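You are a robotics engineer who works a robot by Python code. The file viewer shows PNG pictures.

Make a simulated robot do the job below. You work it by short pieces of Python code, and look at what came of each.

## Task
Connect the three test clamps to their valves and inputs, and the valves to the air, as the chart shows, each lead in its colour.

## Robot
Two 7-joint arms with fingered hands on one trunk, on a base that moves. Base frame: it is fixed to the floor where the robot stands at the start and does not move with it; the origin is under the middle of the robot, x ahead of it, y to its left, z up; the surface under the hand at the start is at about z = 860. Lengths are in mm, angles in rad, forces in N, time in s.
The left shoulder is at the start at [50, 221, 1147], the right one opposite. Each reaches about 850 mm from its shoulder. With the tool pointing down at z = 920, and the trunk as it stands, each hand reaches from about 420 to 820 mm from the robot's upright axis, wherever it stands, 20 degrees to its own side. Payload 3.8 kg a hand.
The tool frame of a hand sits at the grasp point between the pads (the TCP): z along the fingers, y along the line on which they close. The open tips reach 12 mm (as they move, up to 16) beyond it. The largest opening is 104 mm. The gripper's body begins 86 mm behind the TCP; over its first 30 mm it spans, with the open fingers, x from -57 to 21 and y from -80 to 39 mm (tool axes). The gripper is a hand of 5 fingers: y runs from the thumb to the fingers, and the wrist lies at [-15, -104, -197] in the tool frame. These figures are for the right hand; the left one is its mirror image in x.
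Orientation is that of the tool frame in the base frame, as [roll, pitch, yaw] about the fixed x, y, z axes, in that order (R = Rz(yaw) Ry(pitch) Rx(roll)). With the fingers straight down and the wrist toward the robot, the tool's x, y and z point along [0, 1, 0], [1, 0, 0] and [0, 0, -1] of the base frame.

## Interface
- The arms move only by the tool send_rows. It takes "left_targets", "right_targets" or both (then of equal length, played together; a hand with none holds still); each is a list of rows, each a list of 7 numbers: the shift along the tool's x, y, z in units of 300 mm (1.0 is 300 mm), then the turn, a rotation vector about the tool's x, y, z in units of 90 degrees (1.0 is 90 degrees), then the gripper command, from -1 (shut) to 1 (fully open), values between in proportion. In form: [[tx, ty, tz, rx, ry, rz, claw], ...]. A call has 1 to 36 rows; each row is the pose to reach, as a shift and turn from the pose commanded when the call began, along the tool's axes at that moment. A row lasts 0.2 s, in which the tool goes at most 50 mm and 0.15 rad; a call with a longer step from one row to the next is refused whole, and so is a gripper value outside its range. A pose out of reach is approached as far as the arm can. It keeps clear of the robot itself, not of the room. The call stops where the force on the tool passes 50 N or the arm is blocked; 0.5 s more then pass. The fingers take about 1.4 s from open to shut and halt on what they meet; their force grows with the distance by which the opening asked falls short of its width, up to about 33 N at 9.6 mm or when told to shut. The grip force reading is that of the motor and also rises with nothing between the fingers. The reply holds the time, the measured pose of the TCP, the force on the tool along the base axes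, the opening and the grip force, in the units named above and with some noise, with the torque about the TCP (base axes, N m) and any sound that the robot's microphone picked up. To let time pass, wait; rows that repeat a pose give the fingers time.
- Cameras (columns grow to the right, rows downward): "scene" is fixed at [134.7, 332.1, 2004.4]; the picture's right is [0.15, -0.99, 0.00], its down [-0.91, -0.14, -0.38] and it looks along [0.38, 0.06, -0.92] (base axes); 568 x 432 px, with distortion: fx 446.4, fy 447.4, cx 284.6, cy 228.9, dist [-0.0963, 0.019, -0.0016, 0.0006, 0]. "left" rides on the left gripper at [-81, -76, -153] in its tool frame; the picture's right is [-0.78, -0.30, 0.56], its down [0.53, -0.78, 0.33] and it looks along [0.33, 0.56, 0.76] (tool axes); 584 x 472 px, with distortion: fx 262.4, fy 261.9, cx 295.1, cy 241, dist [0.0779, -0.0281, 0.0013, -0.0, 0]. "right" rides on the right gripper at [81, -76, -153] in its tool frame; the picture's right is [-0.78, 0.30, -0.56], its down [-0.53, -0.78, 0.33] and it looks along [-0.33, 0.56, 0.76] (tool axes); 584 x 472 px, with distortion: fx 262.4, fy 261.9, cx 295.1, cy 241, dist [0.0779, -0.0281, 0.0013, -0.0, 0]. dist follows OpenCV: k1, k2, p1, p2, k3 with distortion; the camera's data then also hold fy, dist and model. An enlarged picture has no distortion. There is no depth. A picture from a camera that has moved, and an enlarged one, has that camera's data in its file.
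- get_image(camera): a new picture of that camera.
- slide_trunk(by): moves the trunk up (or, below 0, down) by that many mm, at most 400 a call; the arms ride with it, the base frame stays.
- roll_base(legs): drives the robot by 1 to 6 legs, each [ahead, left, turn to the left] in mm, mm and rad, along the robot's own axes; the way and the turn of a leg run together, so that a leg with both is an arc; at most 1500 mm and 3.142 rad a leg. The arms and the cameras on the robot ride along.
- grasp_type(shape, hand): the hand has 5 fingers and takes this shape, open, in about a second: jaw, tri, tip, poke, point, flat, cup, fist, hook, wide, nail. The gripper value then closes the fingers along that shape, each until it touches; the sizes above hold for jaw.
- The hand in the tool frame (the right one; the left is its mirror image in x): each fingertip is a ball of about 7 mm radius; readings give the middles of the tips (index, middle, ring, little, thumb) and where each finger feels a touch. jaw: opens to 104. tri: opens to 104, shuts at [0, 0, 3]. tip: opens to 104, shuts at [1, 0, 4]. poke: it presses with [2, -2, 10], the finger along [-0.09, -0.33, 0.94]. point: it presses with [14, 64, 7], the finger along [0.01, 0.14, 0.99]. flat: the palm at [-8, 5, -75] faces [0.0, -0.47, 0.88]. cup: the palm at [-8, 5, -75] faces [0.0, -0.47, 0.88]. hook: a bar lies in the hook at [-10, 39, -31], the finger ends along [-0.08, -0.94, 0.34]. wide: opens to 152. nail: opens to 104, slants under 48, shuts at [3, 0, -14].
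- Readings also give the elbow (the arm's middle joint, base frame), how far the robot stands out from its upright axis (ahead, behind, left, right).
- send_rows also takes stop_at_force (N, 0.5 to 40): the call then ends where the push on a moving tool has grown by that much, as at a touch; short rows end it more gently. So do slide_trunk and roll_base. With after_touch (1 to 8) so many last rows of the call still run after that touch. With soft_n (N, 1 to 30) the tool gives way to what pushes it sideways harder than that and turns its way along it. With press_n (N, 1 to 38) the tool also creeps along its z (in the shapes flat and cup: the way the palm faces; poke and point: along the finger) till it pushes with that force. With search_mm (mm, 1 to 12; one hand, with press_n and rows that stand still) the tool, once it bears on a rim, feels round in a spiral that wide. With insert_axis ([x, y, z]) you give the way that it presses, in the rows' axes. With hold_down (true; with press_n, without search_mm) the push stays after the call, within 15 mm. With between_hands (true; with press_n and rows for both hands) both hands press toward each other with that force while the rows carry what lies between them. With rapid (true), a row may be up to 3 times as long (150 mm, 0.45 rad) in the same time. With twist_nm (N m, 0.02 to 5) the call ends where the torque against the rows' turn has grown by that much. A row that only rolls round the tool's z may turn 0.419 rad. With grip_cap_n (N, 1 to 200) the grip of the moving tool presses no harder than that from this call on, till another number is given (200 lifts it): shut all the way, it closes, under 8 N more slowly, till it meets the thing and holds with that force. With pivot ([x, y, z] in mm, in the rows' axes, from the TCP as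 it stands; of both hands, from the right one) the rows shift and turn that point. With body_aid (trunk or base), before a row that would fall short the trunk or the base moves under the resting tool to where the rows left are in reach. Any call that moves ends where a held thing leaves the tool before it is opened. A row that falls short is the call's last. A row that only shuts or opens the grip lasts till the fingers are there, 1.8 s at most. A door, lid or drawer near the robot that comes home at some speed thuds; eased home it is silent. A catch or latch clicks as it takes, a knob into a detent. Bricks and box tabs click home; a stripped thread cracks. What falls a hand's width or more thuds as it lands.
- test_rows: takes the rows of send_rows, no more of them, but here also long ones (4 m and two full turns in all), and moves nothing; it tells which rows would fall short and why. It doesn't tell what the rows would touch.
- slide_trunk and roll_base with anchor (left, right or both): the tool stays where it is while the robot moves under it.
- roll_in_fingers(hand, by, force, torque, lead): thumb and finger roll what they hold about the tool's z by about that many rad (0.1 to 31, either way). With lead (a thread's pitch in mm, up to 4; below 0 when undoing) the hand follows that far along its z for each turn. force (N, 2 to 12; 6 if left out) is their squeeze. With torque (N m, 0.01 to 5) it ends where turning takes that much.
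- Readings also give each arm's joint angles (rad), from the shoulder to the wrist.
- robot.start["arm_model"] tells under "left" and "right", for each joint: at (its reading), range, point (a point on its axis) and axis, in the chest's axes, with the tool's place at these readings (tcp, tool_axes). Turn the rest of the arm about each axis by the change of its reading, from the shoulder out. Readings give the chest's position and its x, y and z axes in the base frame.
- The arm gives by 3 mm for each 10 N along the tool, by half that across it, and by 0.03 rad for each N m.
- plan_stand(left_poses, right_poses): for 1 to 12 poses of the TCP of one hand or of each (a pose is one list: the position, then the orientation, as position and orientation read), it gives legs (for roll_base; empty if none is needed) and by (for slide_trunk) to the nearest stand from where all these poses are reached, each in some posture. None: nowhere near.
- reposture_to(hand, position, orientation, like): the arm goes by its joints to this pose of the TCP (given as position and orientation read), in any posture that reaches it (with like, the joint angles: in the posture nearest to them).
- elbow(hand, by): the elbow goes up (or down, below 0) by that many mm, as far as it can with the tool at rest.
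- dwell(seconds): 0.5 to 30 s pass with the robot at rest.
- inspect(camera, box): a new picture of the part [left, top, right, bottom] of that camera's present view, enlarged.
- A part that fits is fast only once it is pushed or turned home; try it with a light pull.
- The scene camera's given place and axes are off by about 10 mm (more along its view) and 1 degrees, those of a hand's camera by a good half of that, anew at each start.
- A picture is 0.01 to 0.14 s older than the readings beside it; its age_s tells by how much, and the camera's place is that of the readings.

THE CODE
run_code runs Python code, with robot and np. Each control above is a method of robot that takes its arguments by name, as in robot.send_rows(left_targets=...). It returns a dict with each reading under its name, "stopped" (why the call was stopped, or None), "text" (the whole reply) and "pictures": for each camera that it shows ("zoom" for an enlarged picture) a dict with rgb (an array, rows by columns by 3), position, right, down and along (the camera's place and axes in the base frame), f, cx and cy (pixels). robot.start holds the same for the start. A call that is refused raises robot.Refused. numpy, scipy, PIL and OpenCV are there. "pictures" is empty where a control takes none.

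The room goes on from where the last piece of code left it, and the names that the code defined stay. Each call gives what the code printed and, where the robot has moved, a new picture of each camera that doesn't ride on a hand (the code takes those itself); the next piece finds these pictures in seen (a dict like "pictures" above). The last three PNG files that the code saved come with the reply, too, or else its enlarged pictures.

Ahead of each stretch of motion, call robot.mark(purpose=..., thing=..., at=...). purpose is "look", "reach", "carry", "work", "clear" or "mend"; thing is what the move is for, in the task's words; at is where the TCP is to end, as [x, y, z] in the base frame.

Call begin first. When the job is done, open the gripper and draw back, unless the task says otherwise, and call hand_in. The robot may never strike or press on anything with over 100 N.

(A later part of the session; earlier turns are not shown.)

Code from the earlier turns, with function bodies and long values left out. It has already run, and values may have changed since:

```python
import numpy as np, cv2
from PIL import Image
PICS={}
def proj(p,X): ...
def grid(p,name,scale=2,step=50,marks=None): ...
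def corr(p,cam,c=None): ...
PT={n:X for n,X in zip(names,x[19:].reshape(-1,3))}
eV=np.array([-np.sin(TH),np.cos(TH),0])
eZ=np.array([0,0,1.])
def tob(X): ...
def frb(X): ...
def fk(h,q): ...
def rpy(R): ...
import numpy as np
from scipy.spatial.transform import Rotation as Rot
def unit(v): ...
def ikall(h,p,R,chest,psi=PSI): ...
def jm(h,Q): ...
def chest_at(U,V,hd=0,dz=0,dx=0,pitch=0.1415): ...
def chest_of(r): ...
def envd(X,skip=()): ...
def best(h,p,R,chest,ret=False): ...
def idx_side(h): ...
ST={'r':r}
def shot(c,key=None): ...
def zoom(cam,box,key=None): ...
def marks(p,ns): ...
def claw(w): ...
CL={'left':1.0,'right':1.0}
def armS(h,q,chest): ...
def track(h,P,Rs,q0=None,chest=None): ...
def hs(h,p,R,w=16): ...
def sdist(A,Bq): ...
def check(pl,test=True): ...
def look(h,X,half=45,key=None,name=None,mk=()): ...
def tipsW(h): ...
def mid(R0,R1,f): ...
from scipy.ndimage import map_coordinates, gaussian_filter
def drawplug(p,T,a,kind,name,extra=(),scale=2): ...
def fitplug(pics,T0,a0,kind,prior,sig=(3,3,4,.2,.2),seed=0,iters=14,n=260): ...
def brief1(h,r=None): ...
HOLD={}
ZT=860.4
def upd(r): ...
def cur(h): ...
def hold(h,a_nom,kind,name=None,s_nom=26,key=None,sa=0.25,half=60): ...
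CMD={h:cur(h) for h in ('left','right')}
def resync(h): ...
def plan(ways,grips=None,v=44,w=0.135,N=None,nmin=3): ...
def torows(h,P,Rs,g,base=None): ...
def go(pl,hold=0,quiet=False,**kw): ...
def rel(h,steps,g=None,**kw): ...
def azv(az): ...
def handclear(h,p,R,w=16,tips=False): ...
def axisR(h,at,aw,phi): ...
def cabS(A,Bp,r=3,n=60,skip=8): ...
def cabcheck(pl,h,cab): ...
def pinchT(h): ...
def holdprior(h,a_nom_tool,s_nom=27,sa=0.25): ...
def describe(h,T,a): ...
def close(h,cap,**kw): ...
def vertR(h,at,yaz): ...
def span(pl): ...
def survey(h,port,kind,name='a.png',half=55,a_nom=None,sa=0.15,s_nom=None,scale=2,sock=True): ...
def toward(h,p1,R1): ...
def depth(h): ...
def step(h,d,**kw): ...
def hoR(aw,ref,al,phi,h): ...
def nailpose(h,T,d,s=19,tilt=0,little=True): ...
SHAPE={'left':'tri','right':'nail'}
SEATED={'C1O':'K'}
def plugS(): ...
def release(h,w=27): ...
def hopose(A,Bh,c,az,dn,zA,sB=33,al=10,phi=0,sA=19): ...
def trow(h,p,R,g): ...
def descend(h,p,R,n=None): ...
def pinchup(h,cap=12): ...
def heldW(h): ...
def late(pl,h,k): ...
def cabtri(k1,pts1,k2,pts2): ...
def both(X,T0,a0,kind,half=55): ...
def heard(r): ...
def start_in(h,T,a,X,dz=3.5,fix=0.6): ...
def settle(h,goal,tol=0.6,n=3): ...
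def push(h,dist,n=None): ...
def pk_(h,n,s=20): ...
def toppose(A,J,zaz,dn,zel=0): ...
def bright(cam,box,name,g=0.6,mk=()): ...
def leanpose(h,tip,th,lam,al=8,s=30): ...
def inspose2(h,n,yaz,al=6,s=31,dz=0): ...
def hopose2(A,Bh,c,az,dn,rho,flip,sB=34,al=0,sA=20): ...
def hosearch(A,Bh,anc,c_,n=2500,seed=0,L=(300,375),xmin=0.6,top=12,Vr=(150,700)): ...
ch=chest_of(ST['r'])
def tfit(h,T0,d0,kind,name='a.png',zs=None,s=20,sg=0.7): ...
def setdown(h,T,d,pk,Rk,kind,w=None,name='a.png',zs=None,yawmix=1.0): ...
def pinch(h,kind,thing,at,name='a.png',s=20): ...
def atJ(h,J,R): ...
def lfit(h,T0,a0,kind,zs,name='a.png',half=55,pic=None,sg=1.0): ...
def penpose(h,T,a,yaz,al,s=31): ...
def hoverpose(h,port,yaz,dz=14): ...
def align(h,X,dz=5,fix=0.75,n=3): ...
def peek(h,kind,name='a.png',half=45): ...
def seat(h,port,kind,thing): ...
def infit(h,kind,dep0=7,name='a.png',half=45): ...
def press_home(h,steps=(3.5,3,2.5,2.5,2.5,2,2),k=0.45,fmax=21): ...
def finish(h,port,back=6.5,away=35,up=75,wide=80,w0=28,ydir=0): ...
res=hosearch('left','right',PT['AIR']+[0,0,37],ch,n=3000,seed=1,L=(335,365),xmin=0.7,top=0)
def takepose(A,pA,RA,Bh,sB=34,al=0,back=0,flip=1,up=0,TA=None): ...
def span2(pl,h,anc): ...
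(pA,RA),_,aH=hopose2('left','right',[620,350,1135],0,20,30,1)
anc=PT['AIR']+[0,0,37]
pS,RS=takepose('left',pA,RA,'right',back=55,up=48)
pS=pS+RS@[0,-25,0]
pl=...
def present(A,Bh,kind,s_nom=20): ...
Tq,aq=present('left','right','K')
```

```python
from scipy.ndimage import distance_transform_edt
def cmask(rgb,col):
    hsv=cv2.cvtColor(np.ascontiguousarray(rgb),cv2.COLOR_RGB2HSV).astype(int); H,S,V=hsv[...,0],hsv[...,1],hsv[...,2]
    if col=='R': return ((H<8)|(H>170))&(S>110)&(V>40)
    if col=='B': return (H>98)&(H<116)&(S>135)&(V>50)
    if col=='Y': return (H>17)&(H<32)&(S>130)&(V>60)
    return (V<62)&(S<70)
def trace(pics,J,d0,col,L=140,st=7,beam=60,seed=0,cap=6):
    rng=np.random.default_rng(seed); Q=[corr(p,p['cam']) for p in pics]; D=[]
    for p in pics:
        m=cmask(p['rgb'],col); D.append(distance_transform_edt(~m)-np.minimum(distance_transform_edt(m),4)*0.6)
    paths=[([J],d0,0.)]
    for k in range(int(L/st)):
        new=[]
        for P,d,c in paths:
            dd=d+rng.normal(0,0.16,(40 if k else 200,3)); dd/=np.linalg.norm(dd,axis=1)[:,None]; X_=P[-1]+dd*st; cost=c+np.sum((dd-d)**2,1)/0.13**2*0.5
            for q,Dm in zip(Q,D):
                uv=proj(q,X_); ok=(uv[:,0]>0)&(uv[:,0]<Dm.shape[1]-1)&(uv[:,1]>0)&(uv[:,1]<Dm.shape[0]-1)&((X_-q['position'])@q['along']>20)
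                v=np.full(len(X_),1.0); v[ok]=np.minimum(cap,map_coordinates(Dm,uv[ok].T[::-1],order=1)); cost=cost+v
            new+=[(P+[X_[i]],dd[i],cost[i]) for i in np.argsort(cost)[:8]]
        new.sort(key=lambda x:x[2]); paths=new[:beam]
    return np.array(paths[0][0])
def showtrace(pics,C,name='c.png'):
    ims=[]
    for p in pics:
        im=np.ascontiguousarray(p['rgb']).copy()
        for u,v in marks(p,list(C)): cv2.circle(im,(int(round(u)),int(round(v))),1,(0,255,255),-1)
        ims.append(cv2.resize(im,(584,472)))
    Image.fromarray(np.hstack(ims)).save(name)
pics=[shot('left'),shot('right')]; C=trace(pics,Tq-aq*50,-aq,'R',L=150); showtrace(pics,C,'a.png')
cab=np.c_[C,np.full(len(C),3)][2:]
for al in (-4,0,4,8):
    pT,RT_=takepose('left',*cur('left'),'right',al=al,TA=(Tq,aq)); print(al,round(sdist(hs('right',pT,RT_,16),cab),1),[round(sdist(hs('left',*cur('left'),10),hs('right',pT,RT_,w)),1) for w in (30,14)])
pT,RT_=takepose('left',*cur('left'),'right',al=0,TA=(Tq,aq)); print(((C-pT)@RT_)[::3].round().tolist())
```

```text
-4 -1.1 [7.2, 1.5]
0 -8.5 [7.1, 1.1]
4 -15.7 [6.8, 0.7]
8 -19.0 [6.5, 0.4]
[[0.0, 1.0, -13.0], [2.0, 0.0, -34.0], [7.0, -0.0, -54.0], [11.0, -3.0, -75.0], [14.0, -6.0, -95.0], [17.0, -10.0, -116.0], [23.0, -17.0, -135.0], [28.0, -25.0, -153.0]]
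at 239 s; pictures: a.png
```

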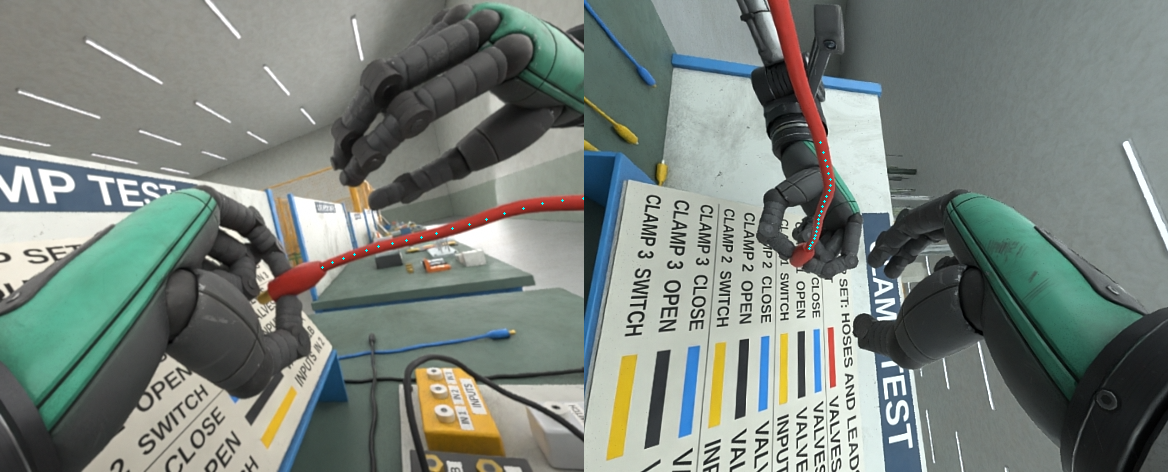

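```python
def approach(A,Bh,Tq,aq,al=-1,sB=35,flip=1,w=29,run=True,thing='plug'):
    pT,RT_=takepose(A,*cur(A),Bh,sB=sB,al=al,TA=(Tq,aq),flip=flip); p1,R1=toward(Bh,pT,RT_); p1=(p1+pT)/2; ux=-R1[:,0]*idx_side(Bh)
    pl=plan({Bh:[(p1-aq*32+ux*16,R1),(p1-aq*13+ux*2,R1),(p1,R1)]},{Bh:claw(w)},v=16); check(pl)
    if run: robot.mark(purpose='reach',thing=thing,at=pT.tolist()); go(pl); brief1(A)
    return pl
def both(Bh,T0,a0,kind,half=55):
    A='left' if Bh=='right' else 'right'; X_=T0-a0*30; Z={h:look(h,X_,half,'z'+h) for h in (A,Bh)}; out={}
    for h,nm in ((A,'a.png'),(Bh,'b.png')):
        T,a,sc,sd=fitplug([Z[h]],T0,a0,kind,lambda T_,a_:list((T_-a_*20-T0+a0*20)/2.0)+list((a_-a0)/0.15),sig=(2,2,2,.1,.1)); print('score %.0f'%sc,end=' '); describe(Bh,T,a); out[h]=(T,a)
        drawplug(Z[h],T,a,kind,nm,list(tipsW(Bh)[[0,1,4]])+list(tipsW(A)[[0,4]]))
    return out
approach('left','right',Tq,aq,thing='red lead, second plug (from the left hand)'); o=both('right',Tq,aq,'K')
```

```text
right N 8 clear 0 (99.0, 'table', [8.5, 23.553571428571427, 3.0]) track (0.02, 0.63, 72) [1.38, 0.59, -1.15, 1.72, 0.89, -0.24, -0.54]
arm-arm 7 7
every row is in reach
right fingertips at the last pose, as now bent (base frame): [[559.0, 444.0, 1144.0], [564.0, 436.0, 1158.0], [511.0, 395.0, 1174.0], [509.0, 387.0, 1185.0], [558.0, 397.0, 1127.0]]
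["right joints allow a turn about the tool's z of: [0.873, -0.175]"]
err [2.  0.  0.7] 0.007 t 241.4 None [] right [ 603.1  347.1 1139.9] F [0.0, 0.6, -1.0] w 31.2 g 0.0 tips [7.7, 21.4, 3.5] [-0.3, -22.9, 3.4] touch []
t 241.4 None [] left [ 618.9  338.6 1126.5] F [-0.2, 0.4, 0.4] w 9.3 g 11.5 tips [-4.1, 10.9, -13.8] [-1.7, -14.0, -14.8] touch [[-4.3, 7.1, -13.6], [-2.4, -9.8, -15.5]]
score 30 right tip(tool) [-1.1  0.7 38.5] alpha -1.7 ay -0.9 s 34.9 off [0.2 1.9 0. ] tip(bench) [ 639.5  348.7 1127.4] tilt 73.5
score 29 right tip(tool) [ 0.4  2.7 38.3] alpha -1.5 ay -0.8 s 34.7 off [1.6 3.8 0.1] tip(bench) [ 639.3  351.1 1127.1] tilt 73.3
at 241 s; pictures: scene, a.png, b.png
```

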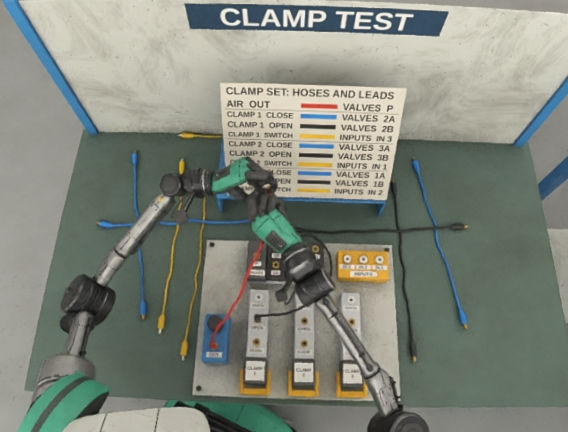

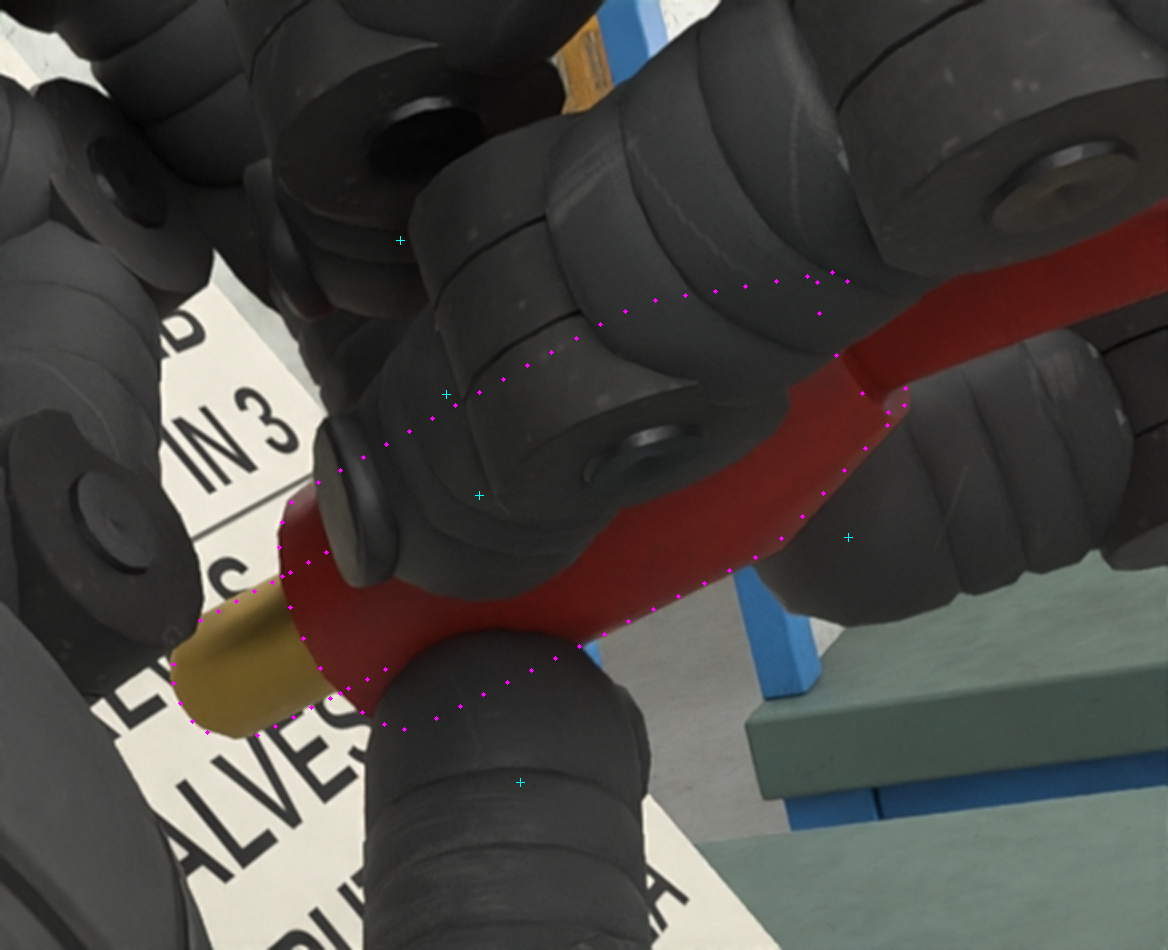

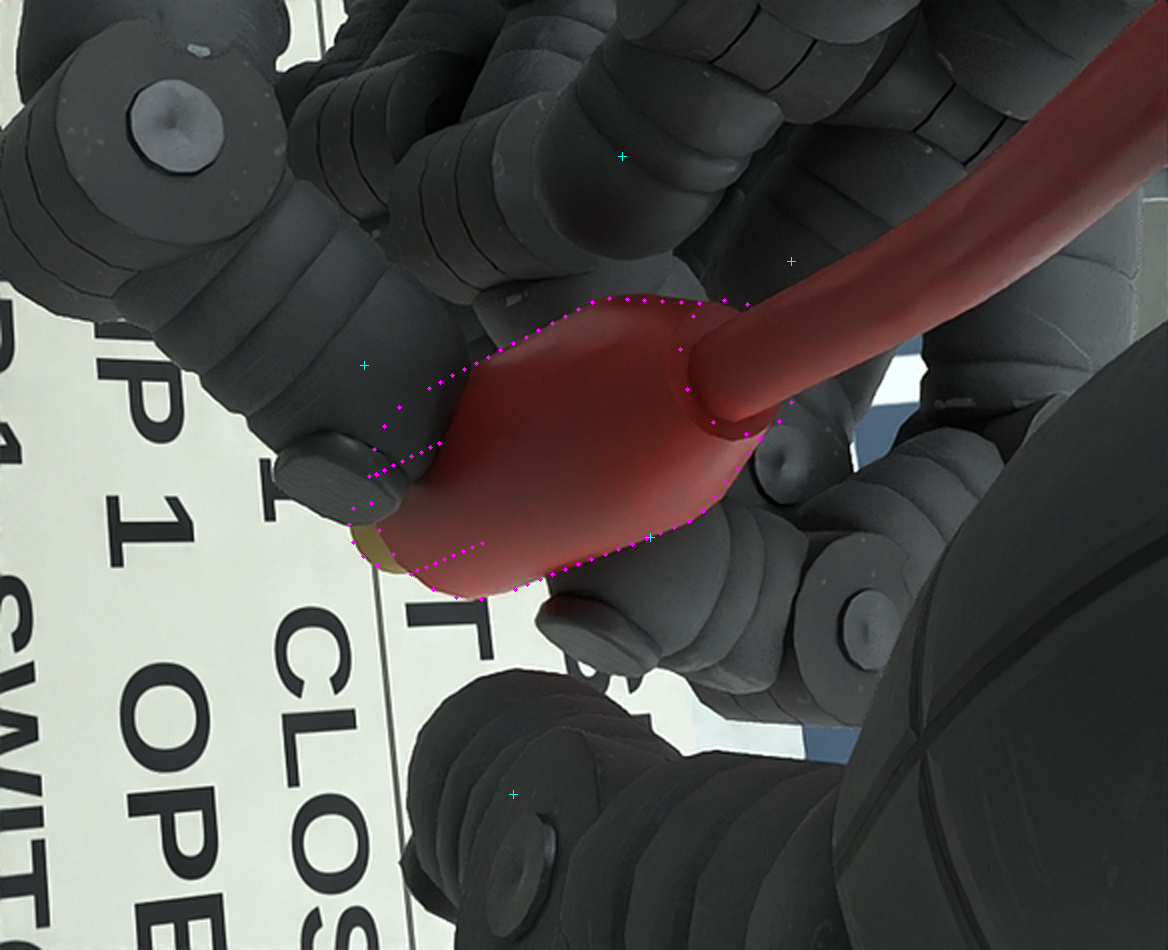

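```python
def takeover(A,Bh,o,kind,s=33.8,thing='plug'):
    p,R=cur(Bh); T=(o[A][0]+o[Bh][0])/2; a=unit(o[A][1]+o[Bh][1]); m=np.mean(pinchT(Bh),0)+[0,1.2,0]; e=(T-a*s)-(p+R@m); print('corr',R.T@e)
    robot.mark(purpose='carry',thing=thing,at=(p+e).tolist())
    if np.linalg.norm(e)>1.2: rel(Bh,[e*0.7,e])
    close(Bh,18); brief1(A); n=sum(t is not None for t in (ST['r'].get(Bh+'_touch') or []))
    if n>=3 and ST['r'][Bh+'_grip_force']>9:
        release(A,30); brief1(Bh); resync(A); HOLD[Bh]=describe(Bh,T,a); return True
    return False
ok=takeover('left','right',o,'K',thing='red lead, second plug (hand-over)'); print(ok)
hold('right',HOLD['right'][1],'K','a.png',s_nom=33.5,sa=0.12,half=55)
for yaz in (20,40,60,80,100):
    p,R=hoverpose('right','P',yaz); print(yaz,round(best('right',p,R,ch),2),handclear('right',p-[0,0,27],R,16))
```

```text
corr [0.9 1.6 1. ]
["right joints allow a turn about the tool's z of: [0.873, -0.175]"]
err [ 1.4  2.4 -0. ] 0.007 t 242.0 None [] right [ 604.3  350.1 1138.3] F [0.1, 0.1, 0.0] w 31.2 g 0.1 tips [7.7, 21.4, 3.5] [-0.3, -22.9, 3.4] touch []
   moved [ 1.6 -0.5  0.4]
t 243.5 None [] right [ 604.3  349.8 1138.7] F [0.2, 1.0, 1.0] w 9.4 g 12.9 tips [8.7, 11.5, 3.4] [-0.6, -12.6, 2.1] touch [[6.7, 7.3, 3.8], [-5.5, 5.3, 4.0], [1.4, -5.6, 2.2]]
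t 243.5 None [] left [ 618.6  338.3 1126.2] F [-0.8, -0.8, -2.8] w 9.2 g 12.2 tips [-2.9, 11.3, -12.4] [-1.7, -13.0, -15.9] touch [[-3.6, 7.9, -14.1], [-2.4, -8.6, -15.4]]
t 245.1 None [] left [ 618.8  338.5 1126.6] F [0.6, -0.2, -0.8] w 30.8 g 0.0 tips [-1.9, 22.9, -12.7] [-1.3, -23.3, -14.1] touch []
t 245.1 None [] right [ 604.2  349.9 1138.3] F [0.6, 0.4, -0.6] w 7.3 g 17.4 tips [9.2, 11.5, 3.9] [1.3, -12.7, 2.3] touch [[7.1, 7.7, 4.3], [-3.6, 4.4, 6.3], [2.0, -7.2, 2.4]]
right tip(tool) [ 0.7  1.9 37. ] alpha -1.6 ay -0.8 s 33.6 off [0.6 4.2 0.1] tip(bench) [ 639.4  349.9 1127.2] tilt 73.4
True
score 31 right tip(tool) [ 3.3 -0.8 35.5] alpha 2.9 ay -1.7 s 32.2 off [0.7 1.9 0. ] tip(bench) [ 636.9  348.8 1124.2] tilt 69.0
20 0.76 (19.2, 'valves', [0.0, -15.0, 3.0])
40 0.76 (19.2, 'valves', [0.0, -15.0, 3.0])
60 0.71 (19.2, 'valves', [0.0, -15.0, 3.0])
80 0.58 (19.2, 'valves', [0.0, -15.0, 3.0])
100 0.21 (19.2, 'valves', [0.0, -15.0, 3.0])
at 245 s; pictures: scene, a.png
```

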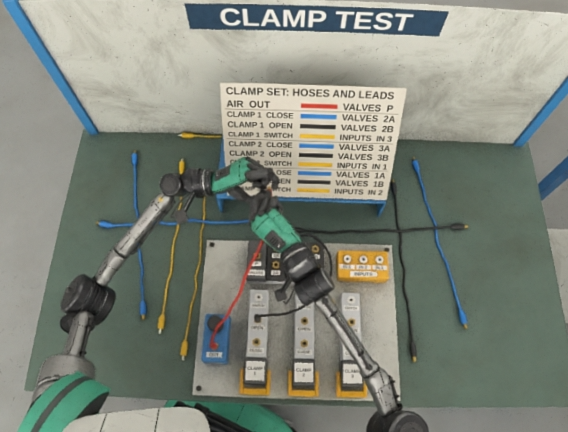

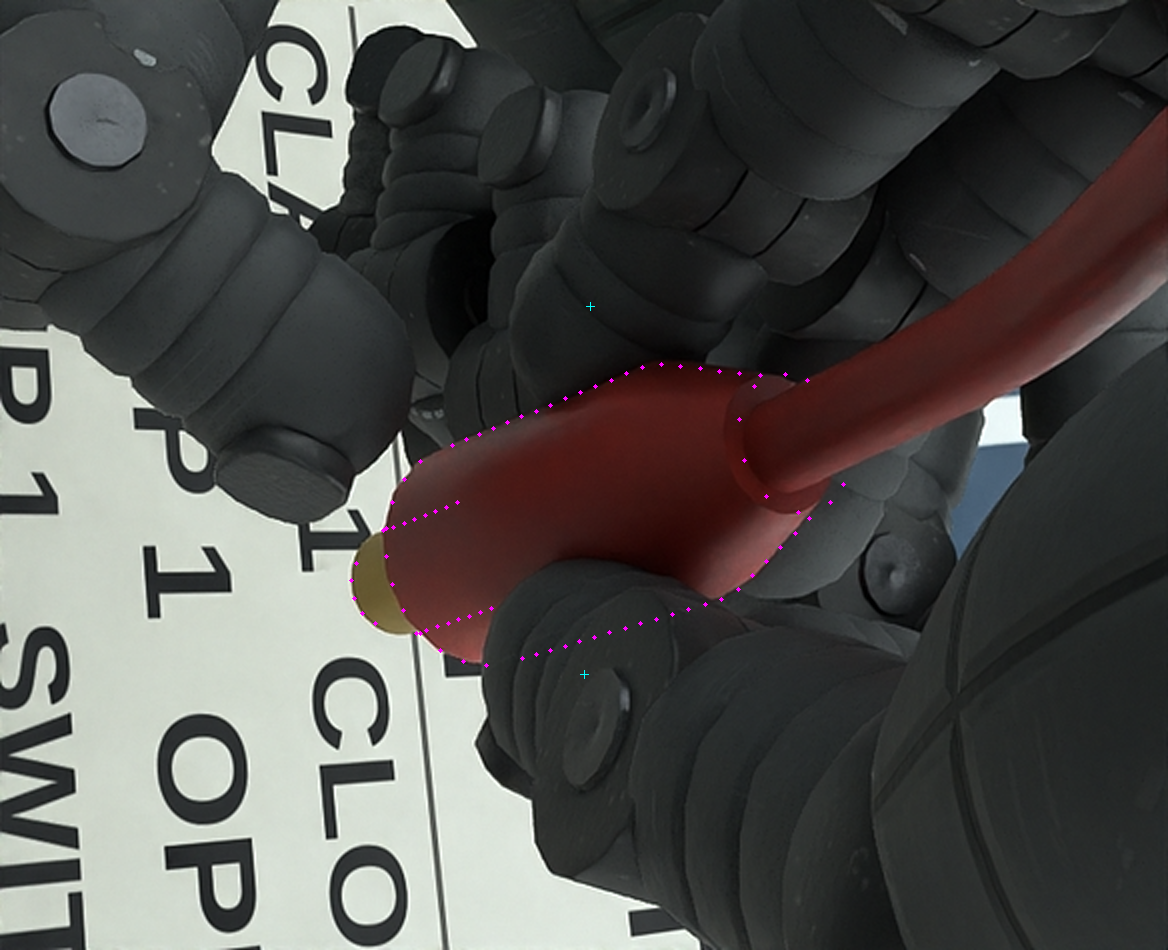

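```python
print(ST['r']['right_fingertips'])
z=zoom('scene',[85,200,145,245],'s2'); grid(z,'a.png')
def findplug(key,T0,d0,kind,name='a.png',zs=None,sig=(6,2,6,.25,.25)):
    zs=ZT+8 if zs is None else zs; bestf=None
    for sd_ in range(3):
        f=fitplug([PICS[key]],T0,d0,kind,lambda T,a:[(T[2]-a[2]*25-zs)/0.7,a[2]/0.05],sig=sig,seed=sd_)
        if bestf is None or f[2]>bestf[2]: bestf=f
    T,a,sc,_=bestf; d=unit(a*[1,1,0]); print('plug',tob(T),'az %.0f'%np.degrees(np.arctan2(*tob(d)[[1,0]])),'score %.0f'%sc)
    if name: drawplug(PICS[key],T,a,kind,name)
    return T,d
TB,dB=findplug('s2',frb([651,853,868]),azv(85),'K')
```

```text
[[9.2, 11.5, 3.9], [-7.8, 6.9, 4.8], [-25.0, -4.0, -65.4], [-37.0, -5.7, -70.4], [1.3, -12.7, 2.3]]
plug [649.  847.6 867.4] az 79 score 48
at 245 s; pictures: a.png
```

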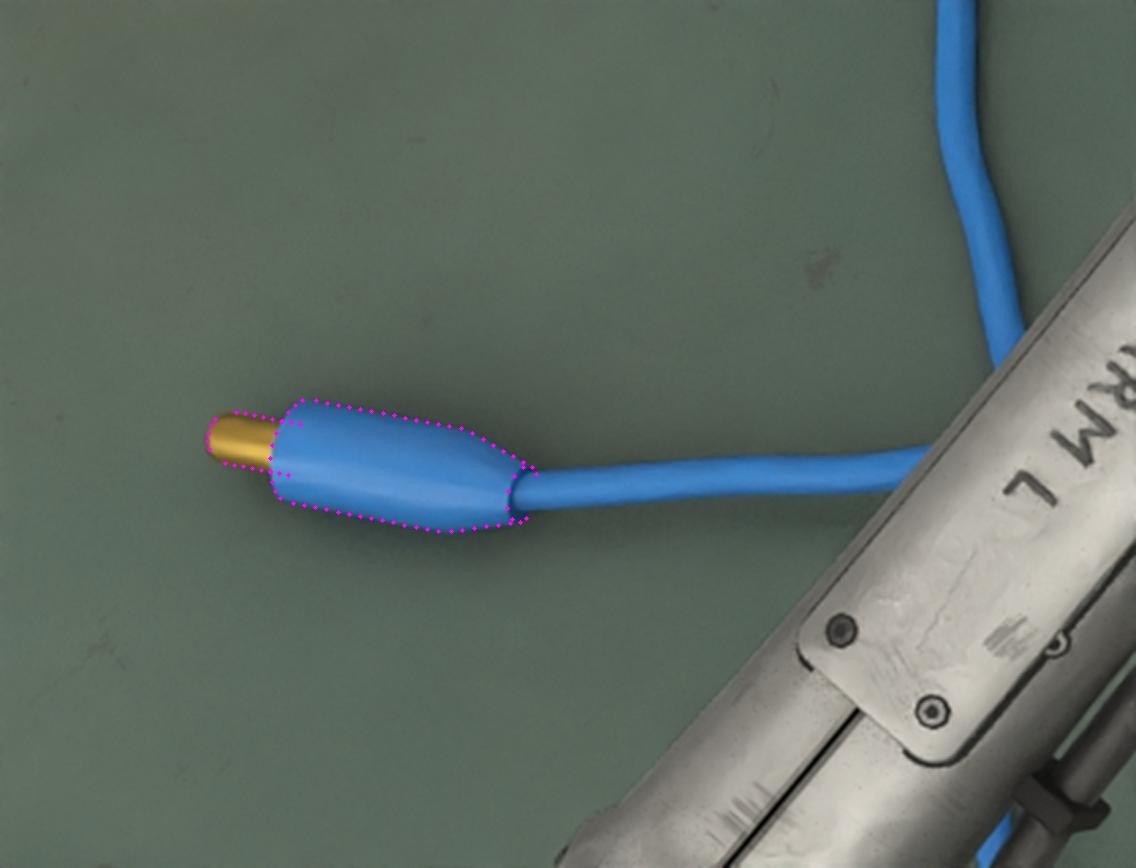

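```python
resync('right'); resync('left')
pi_,Ri=hoverpose('right','P',50); p0,R0=CMD['right']; aq=R0@HOLD['right'][1]
pk,Rk=nailpose('left',TB,dB,20,0); l0,L0=CMD['left']
pl=plan({'right':[(p0-aq*38,R0),(frb([545,375,1080]),mid(R0,Ri,0.7)),(pi_+[0,0,35],Ri),(pi_,Ri)],
         'left':[(l0+aq*14-L0[:,2]*6,L0),(l0+aq*25-L0[:,2]*110,mid(L0,Rk,0.1)),(frb([650,700,1080]),mid(L0,Rk,0.6)),(pk+[0,0,100],Rk),(pk+[0,0,32],Rk)]},{'left':claw(24)},v=42,w=0.12)
check(pl); print(span2(pl,'right',anc))
for h in pl: print(h,track(h,*pl[h][:2])[0][::2,4:].round(1).tolist())
print([round(sdist(hs('left',pl['left'][0][i],pl['left'][1][i].as_matrix(),28),hs('right',pl['right'][0][i],pl['right'][1][i].as_matrix(),14))) for i in range(8)])
```

```text
left N 20 clear 19 (45.1, 'table', [-2.0, -43.0, -30.0]) track (1.5, 0.05, 150) [-0.29, 2.33, -0.45, 1.74, -0.26, 0.08, 2.68]
right N 20 clear 19 (46.2, 'valves', [0.0, -15.0, 3.0]) track (0.18, 0.59, 69) [1.45, 0.28, -1.15, 1.35, 1.41, -1.18, -0.33]
arm-arm 0 18
every row is in reach
left fingertips at the last pose, as now bent (base frame): [[566.0, 898.0, 900.0], [540.0, 911.0, 935.0], [538.0, 927.0, 943.0], [538.0, 938.0, 949.0], [520.0, 901.0, 902.0]]
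right fingertips at the last pose, as now bent (base frame): [[495.0, 464.0, 973.0], [507.0, 451.0, 974.0], [511.0, 433.0, 1043.0], [520.0, 425.0, 1050.0], [489.0, 440.0, 975.0]]
[349, 338, 325, 318, 313, 308, 304, 299, 295, 290, 286, 282, 277, 273, 270, 266, 260, 253, 250, 249]
right [[0.9, -0.3, -0.6], [0.8, -0.4, -0.5], [0.9, -0.6, -0.4], [1.0, -0.7, -0.4], [1.1, -0.9, -0.4], [1.2, -1.0, -0.3], [1.3, -1.1, -0.3], [1.4, -1.2, -0.3], [1.4, -1.2, -0.3], [1.4, -1.2, -0.3]]
left [[-1.0, 0.8, 2.3], [-0.9, 0.9, 2.4], [-1.0, 0.9, 2.6], [-1.0, 0.9, 2.8], [-1.1, 0.9, 2.9], [-0.9, 0.7, 2.9], [-0.6, 0.5, 2.8], [-0.4, 0.4, 2.7], [-0.3, 0.2, 2.7], [-0.3, 0.1, 2.7]]
[18, 52, 85, 113, 141, 165, 189, 215]
at 245 s; pictures: scene
```

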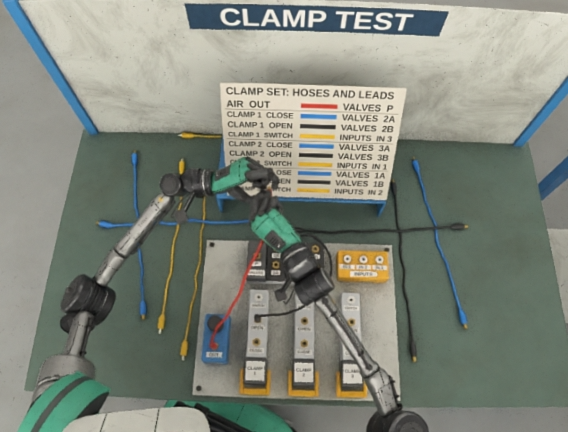

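```python
pl=plan({'right':[(p0-aq*38,R0),(frb([545,375,1080]),mid(R0,Ri,0.7)),(pi_+[0,0,35],Ri),(pi_,Ri)],
         'left':[(l0+aq*14-L0[:,2]*6,L0),(l0+aq*22-L0[:,2]*60+eV*20,L0),(frb([670,600,1190]),L0)]},{'left':claw(24)},v=36,w=0.12)
check(pl)
robot.mark(purpose='carry',thing='red lead, second plug to VALVES P',at=pi_.tolist())
go(pl,hold=1); T,a,X=survey('right','P','K',s_nom=32); print(ST['r']['right_fingertips'])
```

```text
left N 15 clear 1 (89.3, 'chart', [35.0, -32.0, -122.0]) track (0.05, 0.65, 42) [1.17, 0.94, -0.42, 1.05, -0.65, 1.31, 2.31]
right N 15 clear 14 (46.2, 'valves', [0.0, -15.0, 3.0]) track (0.23, 0.59, 66) [1.42, 0.27, -1.11, 1.35, 1.37, -1.21, -0.33]
arm-arm 0 17
every row is in reach
left fingertips at the last pose, as now bent (base frame): [[601.0, 676.0, 1217.0], [604.0, 721.0, 1208.0], [619.0, 731.0, 1204.0], [629.0, 738.0, 1202.0], [585.0, 699.0, 1181.0]]
right fingertips at the last pose, as now bent (base frame): [[495.0, 464.0, 973.0], [507.0, 451.0, 974.0], [511.0, 433.0, 1043.0], [520.0, 425.0, 1050.0], [489.0, 440.0, 975.0]]
["left joints allow a turn about the tool's z of: [0.524, -0.524]", "right joints allow a turn about the tool's z of: [2.618, -0.873]"]
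err [-1.8 -2.3 -0.9] 0.007 t 248.5 None [] right [549.6 385.5 976.9] F [0.3, 0.5, -0.9] w 6.9 g 17.0 tips [9.0, 11.4, 4.2] [1.3, -12.7, 2.3] touch [[6.9, 7.4, 3.3], [-4.3, 4.1, 3.8], [2.4, -6.7, 2.7]]
err [-2.1  0.6 -0.3] 0.001 t 248.5 None [] left [ 672.2  597.8 1192.1] F [-1.1, -0.8, -0.8] w 24.2 g 0.0 tips [-2.4, 18.3, -12.9] [-2.4, -19.5, -14.9] touch []
score 30 right tip(tool) [ 3.5 -0.8 36.1] alpha 2.8 ay -1.4 s 32.7 off [ 0.9  1.8 -0. ] tip(bench) [547.5 388.  940.3] tilt 0.5
  socket shift [ 0.8 -1.4  0.3]  tip-hole (bench) [ 1.1  3.9 14.1]  depth 1.3 lateral 3.9  axis [0.01, 0.01, -1.0]
[[9.0, 11.4, 4.2], [-7.8, 6.9, 4.8], [-25.0, -4.0, -65.4], [-37.0, -5.7, -70.4], [1.3, -12.7, 2.3]]
at 249 s; pictures: scene, a.png
```

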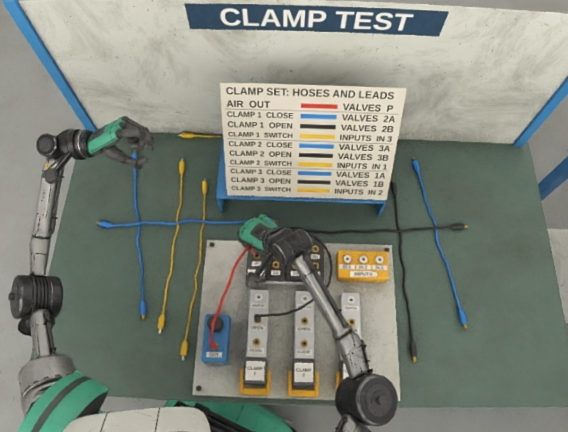

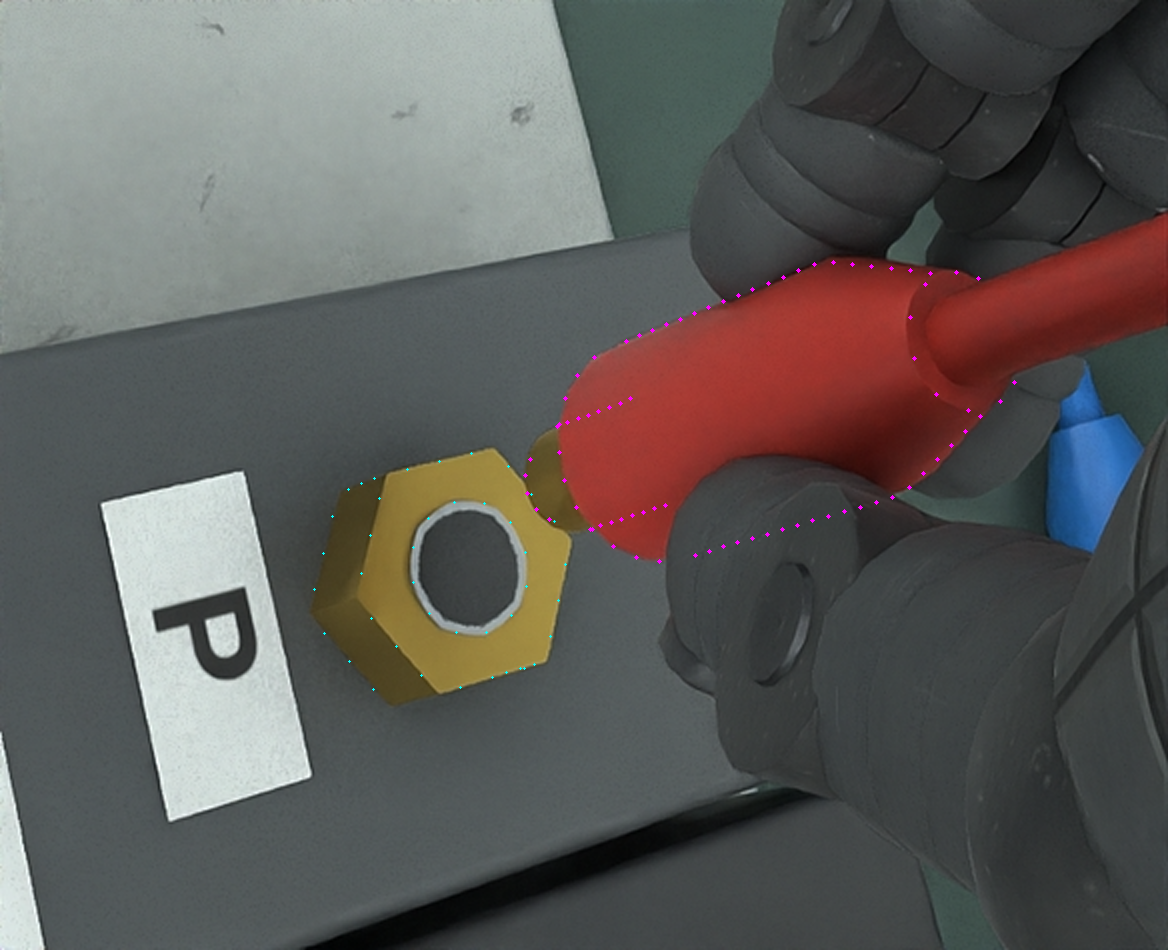

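```python
def seat(h,port,thing,tol=1.0):
    robot.mark(purpose='work',thing=thing,at=(X-[0,0,13.4]-cur(h)[1]@HOLD[h][0]).tolist())
    align(h,X); e=frb(depth(h)); lat=-e*[1,1,0]*(0.8 if np.linalg.norm(e[:2])>0.5 else 0)
    if np.linalg.norm(e[:2])>2.0:
        step(h,lat); e=frb(depth(h)); lat=-e*[1,1,0]*(0.6 if np.linalg.norm(e[:2])>0.7 else 0)
    p,R=CMD[h]; dz=e[2]+3.0; P=np.array([p+lat-eZ*dz*f for f in (0.25,0.55,0.85,1,1)])
    r=upd(robot.send_rows(**{h+'_targets':torows(h,P,Rot.from_matrix([R]*5),np.full(5,CL[h]))})); CMD[h]=(P[-1],R); d=depth(h); F=r[h+'_ft_force'][2]; print('tip',d,'F',tob(r[h+'_ft_force']))
    if d[2]>-1.5 and F>2.5: print('ON RIM'); return False
    if press_home(h,steps=(3.5,)): return True
    if depth(h)[2]>-3.3: print('NOT SINKING'); return False
    return press_home(h,steps=(4,3.5,3,2.5,2,2))
ok=seat('right','P','red lead, second plug into VALVES P'); print(ok); peek('right','K')
```

```text
tip [-0.4 -0.1  7.3] F [-0.2  0.1 -1.2] g 17.7 None
tip [-0.2 -0.5 -2.4] F [ 0.3 -2.2  1.8]
tip [-0.6 -0.  -5.5] F [-0.1 -1.   4. ] g 18.3 None []
tip [ 0.  -1.1 -8.1] F [-0.7 -1.5  4.1] g 18.2 None []
tip [-0.3 -0.8 -8.9] F [ 0.1 -0.5  9. ] g 17.7 None []
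tip [  1.   -0.2 -10.7] F [-0.3 -0.8 13. ] g 17.9 None []
tip [  0.4  -0.9 -14.5] F [ 0.1 -2.7 10.7] g 17.8 None ['heard: snap']
True
at 254 s; pictures: scene, a.png
```

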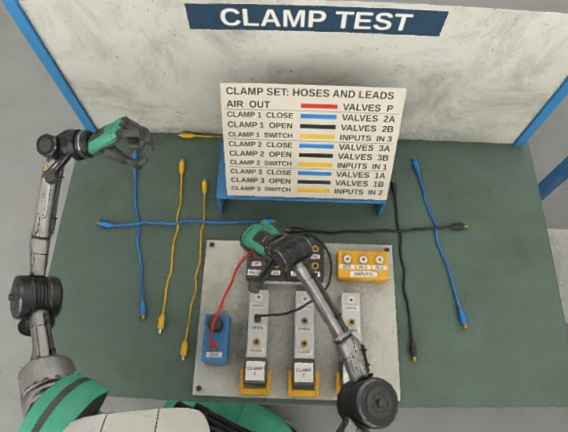

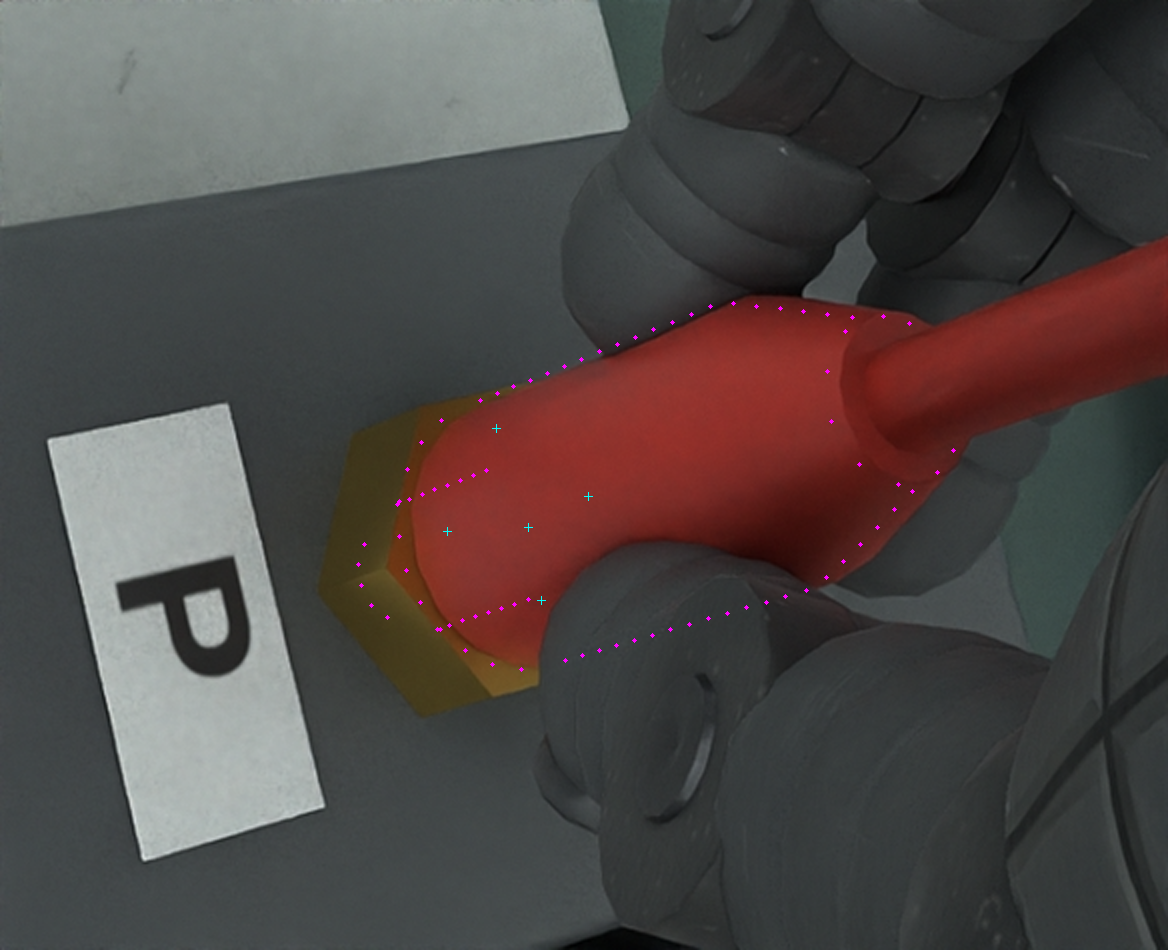

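```python
SEATED['P']='R'
r=finish('right','P',up=95,away=35)
grid(shot('right'),'a.png')
for U,V,hd in [(0,529,-.4),(0,529,-.2),(0,529,0),(0,480,-.2),(0,480,0),(0,430,0)]:
    c_=chest_at(U,V,hd); f=lambda h,pr:round(float(best(h,*pr,c_)),2)
    print(U,V,hd,'pick',f('left',(pk,Rk)),'Y1n',f('left',pk_('left','Y1n')),'BVn',f('left',pk_('left','BVn')),'stand',[f('right',penpose('right',frb([600,585,861]),-eZ,y,-14)) for y in (0,30,60)],'C2C',[f('right',inspose2('right','C2C',y,-5)) for y in (-30,0,30,60,90)],'3A',[f('right',inspose2('right','3A',y,-5)) for y in (-30,0,30,60,90)])
```

```text
pull: tip [ -1.1  -1.8 -13.7] F [-1.6 -0.9  1.7] []
t 256.3 None [] right [547.2 382.  946.8] F [0.9, 0.2, 0.0] w 27.6 g 0.0 tips [9.0, 20.8, 4.2] [0.1, -22.1, 2.2] touch []
["right joints allow a turn about the tool's z of: [2.443, -0.524]"]
err [ 0.9 -1.3 -2.5] 0.006 t 258.4 None [] right [ 571.6  359.6 1043.3] F [-0.4, -0.1, 0.3] w 81.5 g 0.1 tips [8.8, 46.7, 4.4] [-0.2, -47.5, 1.8] touch []
0 529 -0.4 pick 0.79 Y1n 0.2 BVn 0.25 stand [0.12, 0.05, -1.0] C2C [0.04, 0.09, 0.25, 0.47, 0.69] 3A [0.81, 0.88, 1.01, 0.7, 0.06]
0 529 -0.2 pick 0.94 Y1n 0.33 BVn 0.28 stand [0.44, 0.44, 0.01] C2C [-1.0, -1.0, 0.09, 0.3, 0.5] 3A [0.62, 0.67, 0.87, 0.78, 0.55]
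0 529 0 pick 1.03 Y1n 0.37 BVn 0.34 stand [0.75, 0.79, 0.62] C2C [-1.0, -1.0, -1.0, 0.17, 0.35] 3A [0.44, 0.5, 0.68, 0.82, 0.58]
0 480 -0.2 pick 1.02 Y1n 0.26 BVn 0.27 stand [0.28, 0.29, -1.0] C2C [-1.0, -1.0, 0.03, 0.23, 0.44] 3A [0.61, 0.64, 0.81, 0.83, 0.62]
0 480 0 pick 0.95 Y1n 0.33 BVn 0.32 stand [0.59, 0.64, 0.48] C2C [-1.0, -1.0, -1.0, 0.09, 0.28] 3A [0.43, 0.45, 0.62, 0.87, 0.65]
0 430 0 pick 0.84 Y1n 0.32 BVn 0.26 stand [0.42, 0.48, 0.25] C2C [-1.0, -1.0, -1.0, 0.03, 0.23] 3A [0.44, 0.44, 0.58, 0.81, 0.72]
at 258 s; pictures: scene, a.png
```

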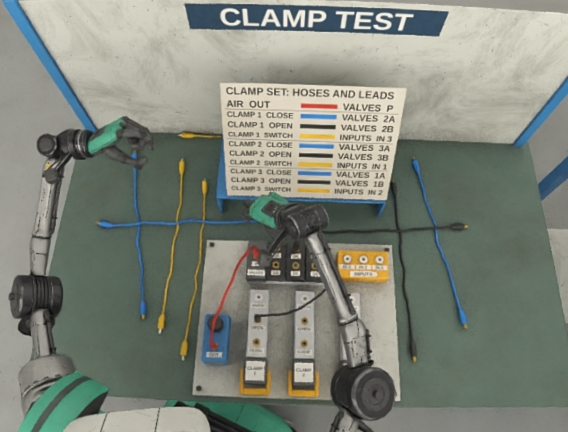

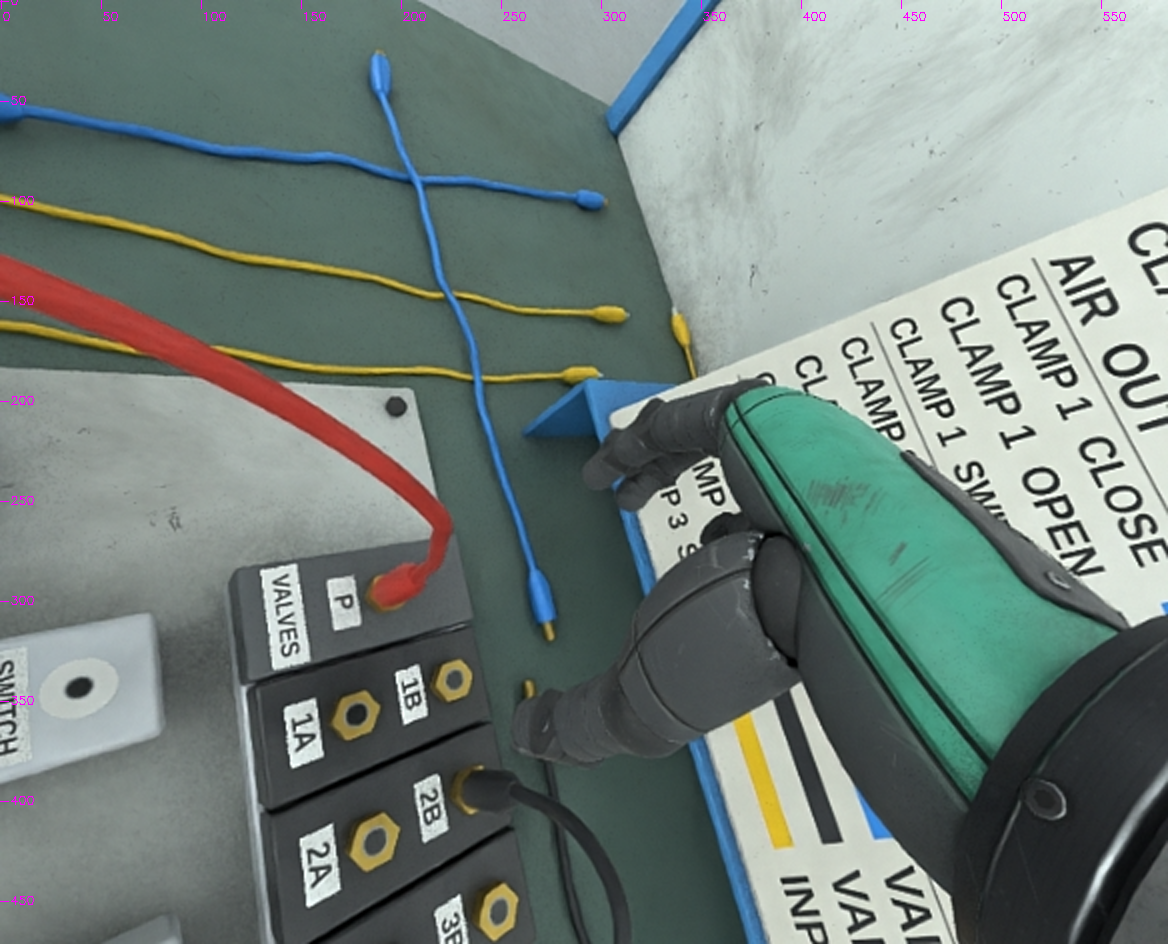

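```python
def stands(groups,Us=(0,-50),Vs=range(430,800,50),hds=np.arange(-0.7,0.31,0.1),top=10):
    out=[]
    for U in Us:
        for V in Vs:
            for hd in hds:
                c_=chest_at(U,V,hd); row=[]
                for nm,h,cands in groups:
                    s=[(round(float(best(h,*pr,c_)),2),lab) for lab,pr in cands]; row.append(max(s,key=lambda x:x[0]))
                    if row[-1][0]<0.1: break
                else: out.append((min(x[0] for x in row),U,V,round(float(hd),2),row))
    out.sort(key=lambda x:-x[0])
    for o_ in out[:top]: print(o_)
    return out
G=[('pick','left',[('',(pk,Rk))]),('C2C','right',[(y,inspose2('right','C2C',y,-5)) for y in (40,60,80,100)]),('3A','right',[(y,inspose2('right','3A',y,0)) for y in (50,70,90)]),
   ('stand','right',[((U,y),penpose('right',frb([U,585,861]),-eZ,y,-14)) for U in (540,600) for y in (10,40)])]
o_=stands(G)
```

```text
<string>:68: RuntimeWarning: invalid value encountered in divide
at 258 s; pictures: none, as the robot has not moved
```

```python
pk,Rk=nailpose('left',TB,dB,20,0); print(tob(pk),Rk, best('left',pk,Rk,chest_at(0,529,0)), SHAPE)
for nm,h,c in G: print(nm,[round(float(best(h,*pr,chest_at(0,580,-0.2))),2) for l,pr in c])
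```

```text
[645.7 830.2 853.6] [[ 0.1  1.   0. ]
 [ 1.  -0.1  0. ]
 [ 0.  -0.  -1. ]] 1.0261288115499934 {'left': 'nail', 'right': 'tri'}
pick [0.88]
C2C [0.26, 0.4, 0.54, 0.55]
3A [-1.0, -1.0, -1.0]
stand [0.74, 0.72, 0.61, 0.54]
at 258 s; pictures: none, as the robot has not moved
```

```python
def upright(h,at,R,amax=80):
    aw=R@unit(at); ax=np.cross(aw,-eZ); n=np.linalg.norm(ax)
    return R if n<1e-6 else Rot.from_rotvec(ax/n*np.arccos(np.clip(-aw[2],-1,1))).as_matrix()@R
G[2]=('3A','right',[(y,inspose2('right','3A',y,0)) for y in (50,70,90)])
o_=stands(G)
```

```text
(0.73, -50, 630, -0.1, [(0.93, ''), (0.73, 80), (0.8, 50), (0.9, (540, 10))])
(0.7, 0, 730, -0.1, [(0.99, ''), (0.73, 60), (0.7, 50), (0.92, (540, 40))])
(0.7, -50, 680, -0.0, [(0.79, ''), (0.7, 60), (0.74, 50), (0.98, (540, 40))])
(0.69, -50, 630, -0.0, [(0.79, ''), (0.69, 80), (0.82, 50), (1.0, (540, 40))])
(0.67, 0, 680, -0.2, [(0.85, ''), (0.67, 60), (0.79, 50), (0.96, (540, 40))])
(0.67, 0, 680, -0.1, [(0.96, ''), (0.67, 80), (0.81, 50), (0.94, (600, 10))])
(0.66, 0, 630, -0.2, [(0.85, ''), (0.66, 80), (0.84, 50), (0.85, (540, 40))])
(0.66, 0, 680, -0.0, [(1.04, ''), (0.66, 80), (0.8, 50), (1.05, (600, 40))])
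(0.66, -50, 630, -0.2, [(1.05, ''), (0.69, 60), (0.66, 50), (0.77, (540, 10))])
(0.65, 0, 680, -0.3, [(0.76, ''), (0.69, 60), (0.65, 50), (0.86, (540, 10))])
at 258 s; pictures: none, as the robot has not moved
```

```python
def fkW(h,q,chest):
    p,R,P,A=fk(h,q); cp,cR=chest; return cR@p+cp,cR@R
def jpath(h,p,R,pref=None,wsc=4.0,show=3,sign=None):
    chest=chest_of(ST['r']); q0=np.array(ST['r'][h+'_joint angles']); Q,E,ps,Wr=ikall(h,p,R,chest,np.radians(np.arange(-180,180,4.)))
    sc=np.minimum(jm(h,Q),(envd(E)[0].min(1)-55)/100); c=((Q-q0)**2).sum(1)*0.15+wsc*np.maximum(0,0.8-sc)**2+(0 if pref is None else 0.3*((Q-pref)**2).sum(1))
    if sign: c=c+10*(Q[:,5]*sign<0)
    q1=Q[c.argmin()]; o=[h_ for h_ in ('left','right') if h_!=h][0]; So=np.r_[hs(o,*cur(o),ST['r'][o+'_width']),armS(o,np.array(ST['r'][o+'_joint angles']),chest)]
    out=[]
    for f in np.linspace(0,1,9):
        q=q0+(q1-q0)*f; pp,RR=fkW(h,q,chest); S=armS(h,q,chest); out.append((tob(pp).round().tolist(),handclear(h,pp,RR,ST['r'][h+'_width'],True)[0],round(float((envd(S[:,:3])[0].min(1)-S[:,3]).min())),round(sdist(np.r_[hs(h,pp,RR,30),S],So))))
    print('from',q0.round(2).tolist(),'to',q1.round(2).tolist(),'margin %.2f'%sc[c.argmin()]); print(out); return q1
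q1=jpath('left',pk+[0,0,110],Rk,sign=-1)
print(rpy(Rk))
```

```text
from [1.17, 0.9, -0.35, 1.04, -0.72, 1.33, 2.34] to [0.74, 1.78, -0.72, 1.77, 1.49, -0.83, 0.38] margin 0.74
[([673.0, 598.0, 1193.0], 185.5, 163, 232), ([699.0, 619.0, 1239.0], 201.5, 167, 270), ([727.0, 649.0, 1271.0], 187.5, 175, 311), ([759.0, 685.0, 1278.0], 172.0, 186, 345), ([788.0, 722.0, 1253.0], 158.6, 200, 358), ([801.0, 756.0, 1198.0], 144.1, 218, 349), ([786.0, 787.0, 1119.0], 147.4, 239, 339), ([735.0, 812.0, 1034.0], 171.4, 251, 331), ([645.0, 830.0, 964.0], 109.7, 261, 332)]
[3.141592653589793, 0.0, 1.5058418574955938]
at 258 s; pictures: none, as the robot has not moved
```

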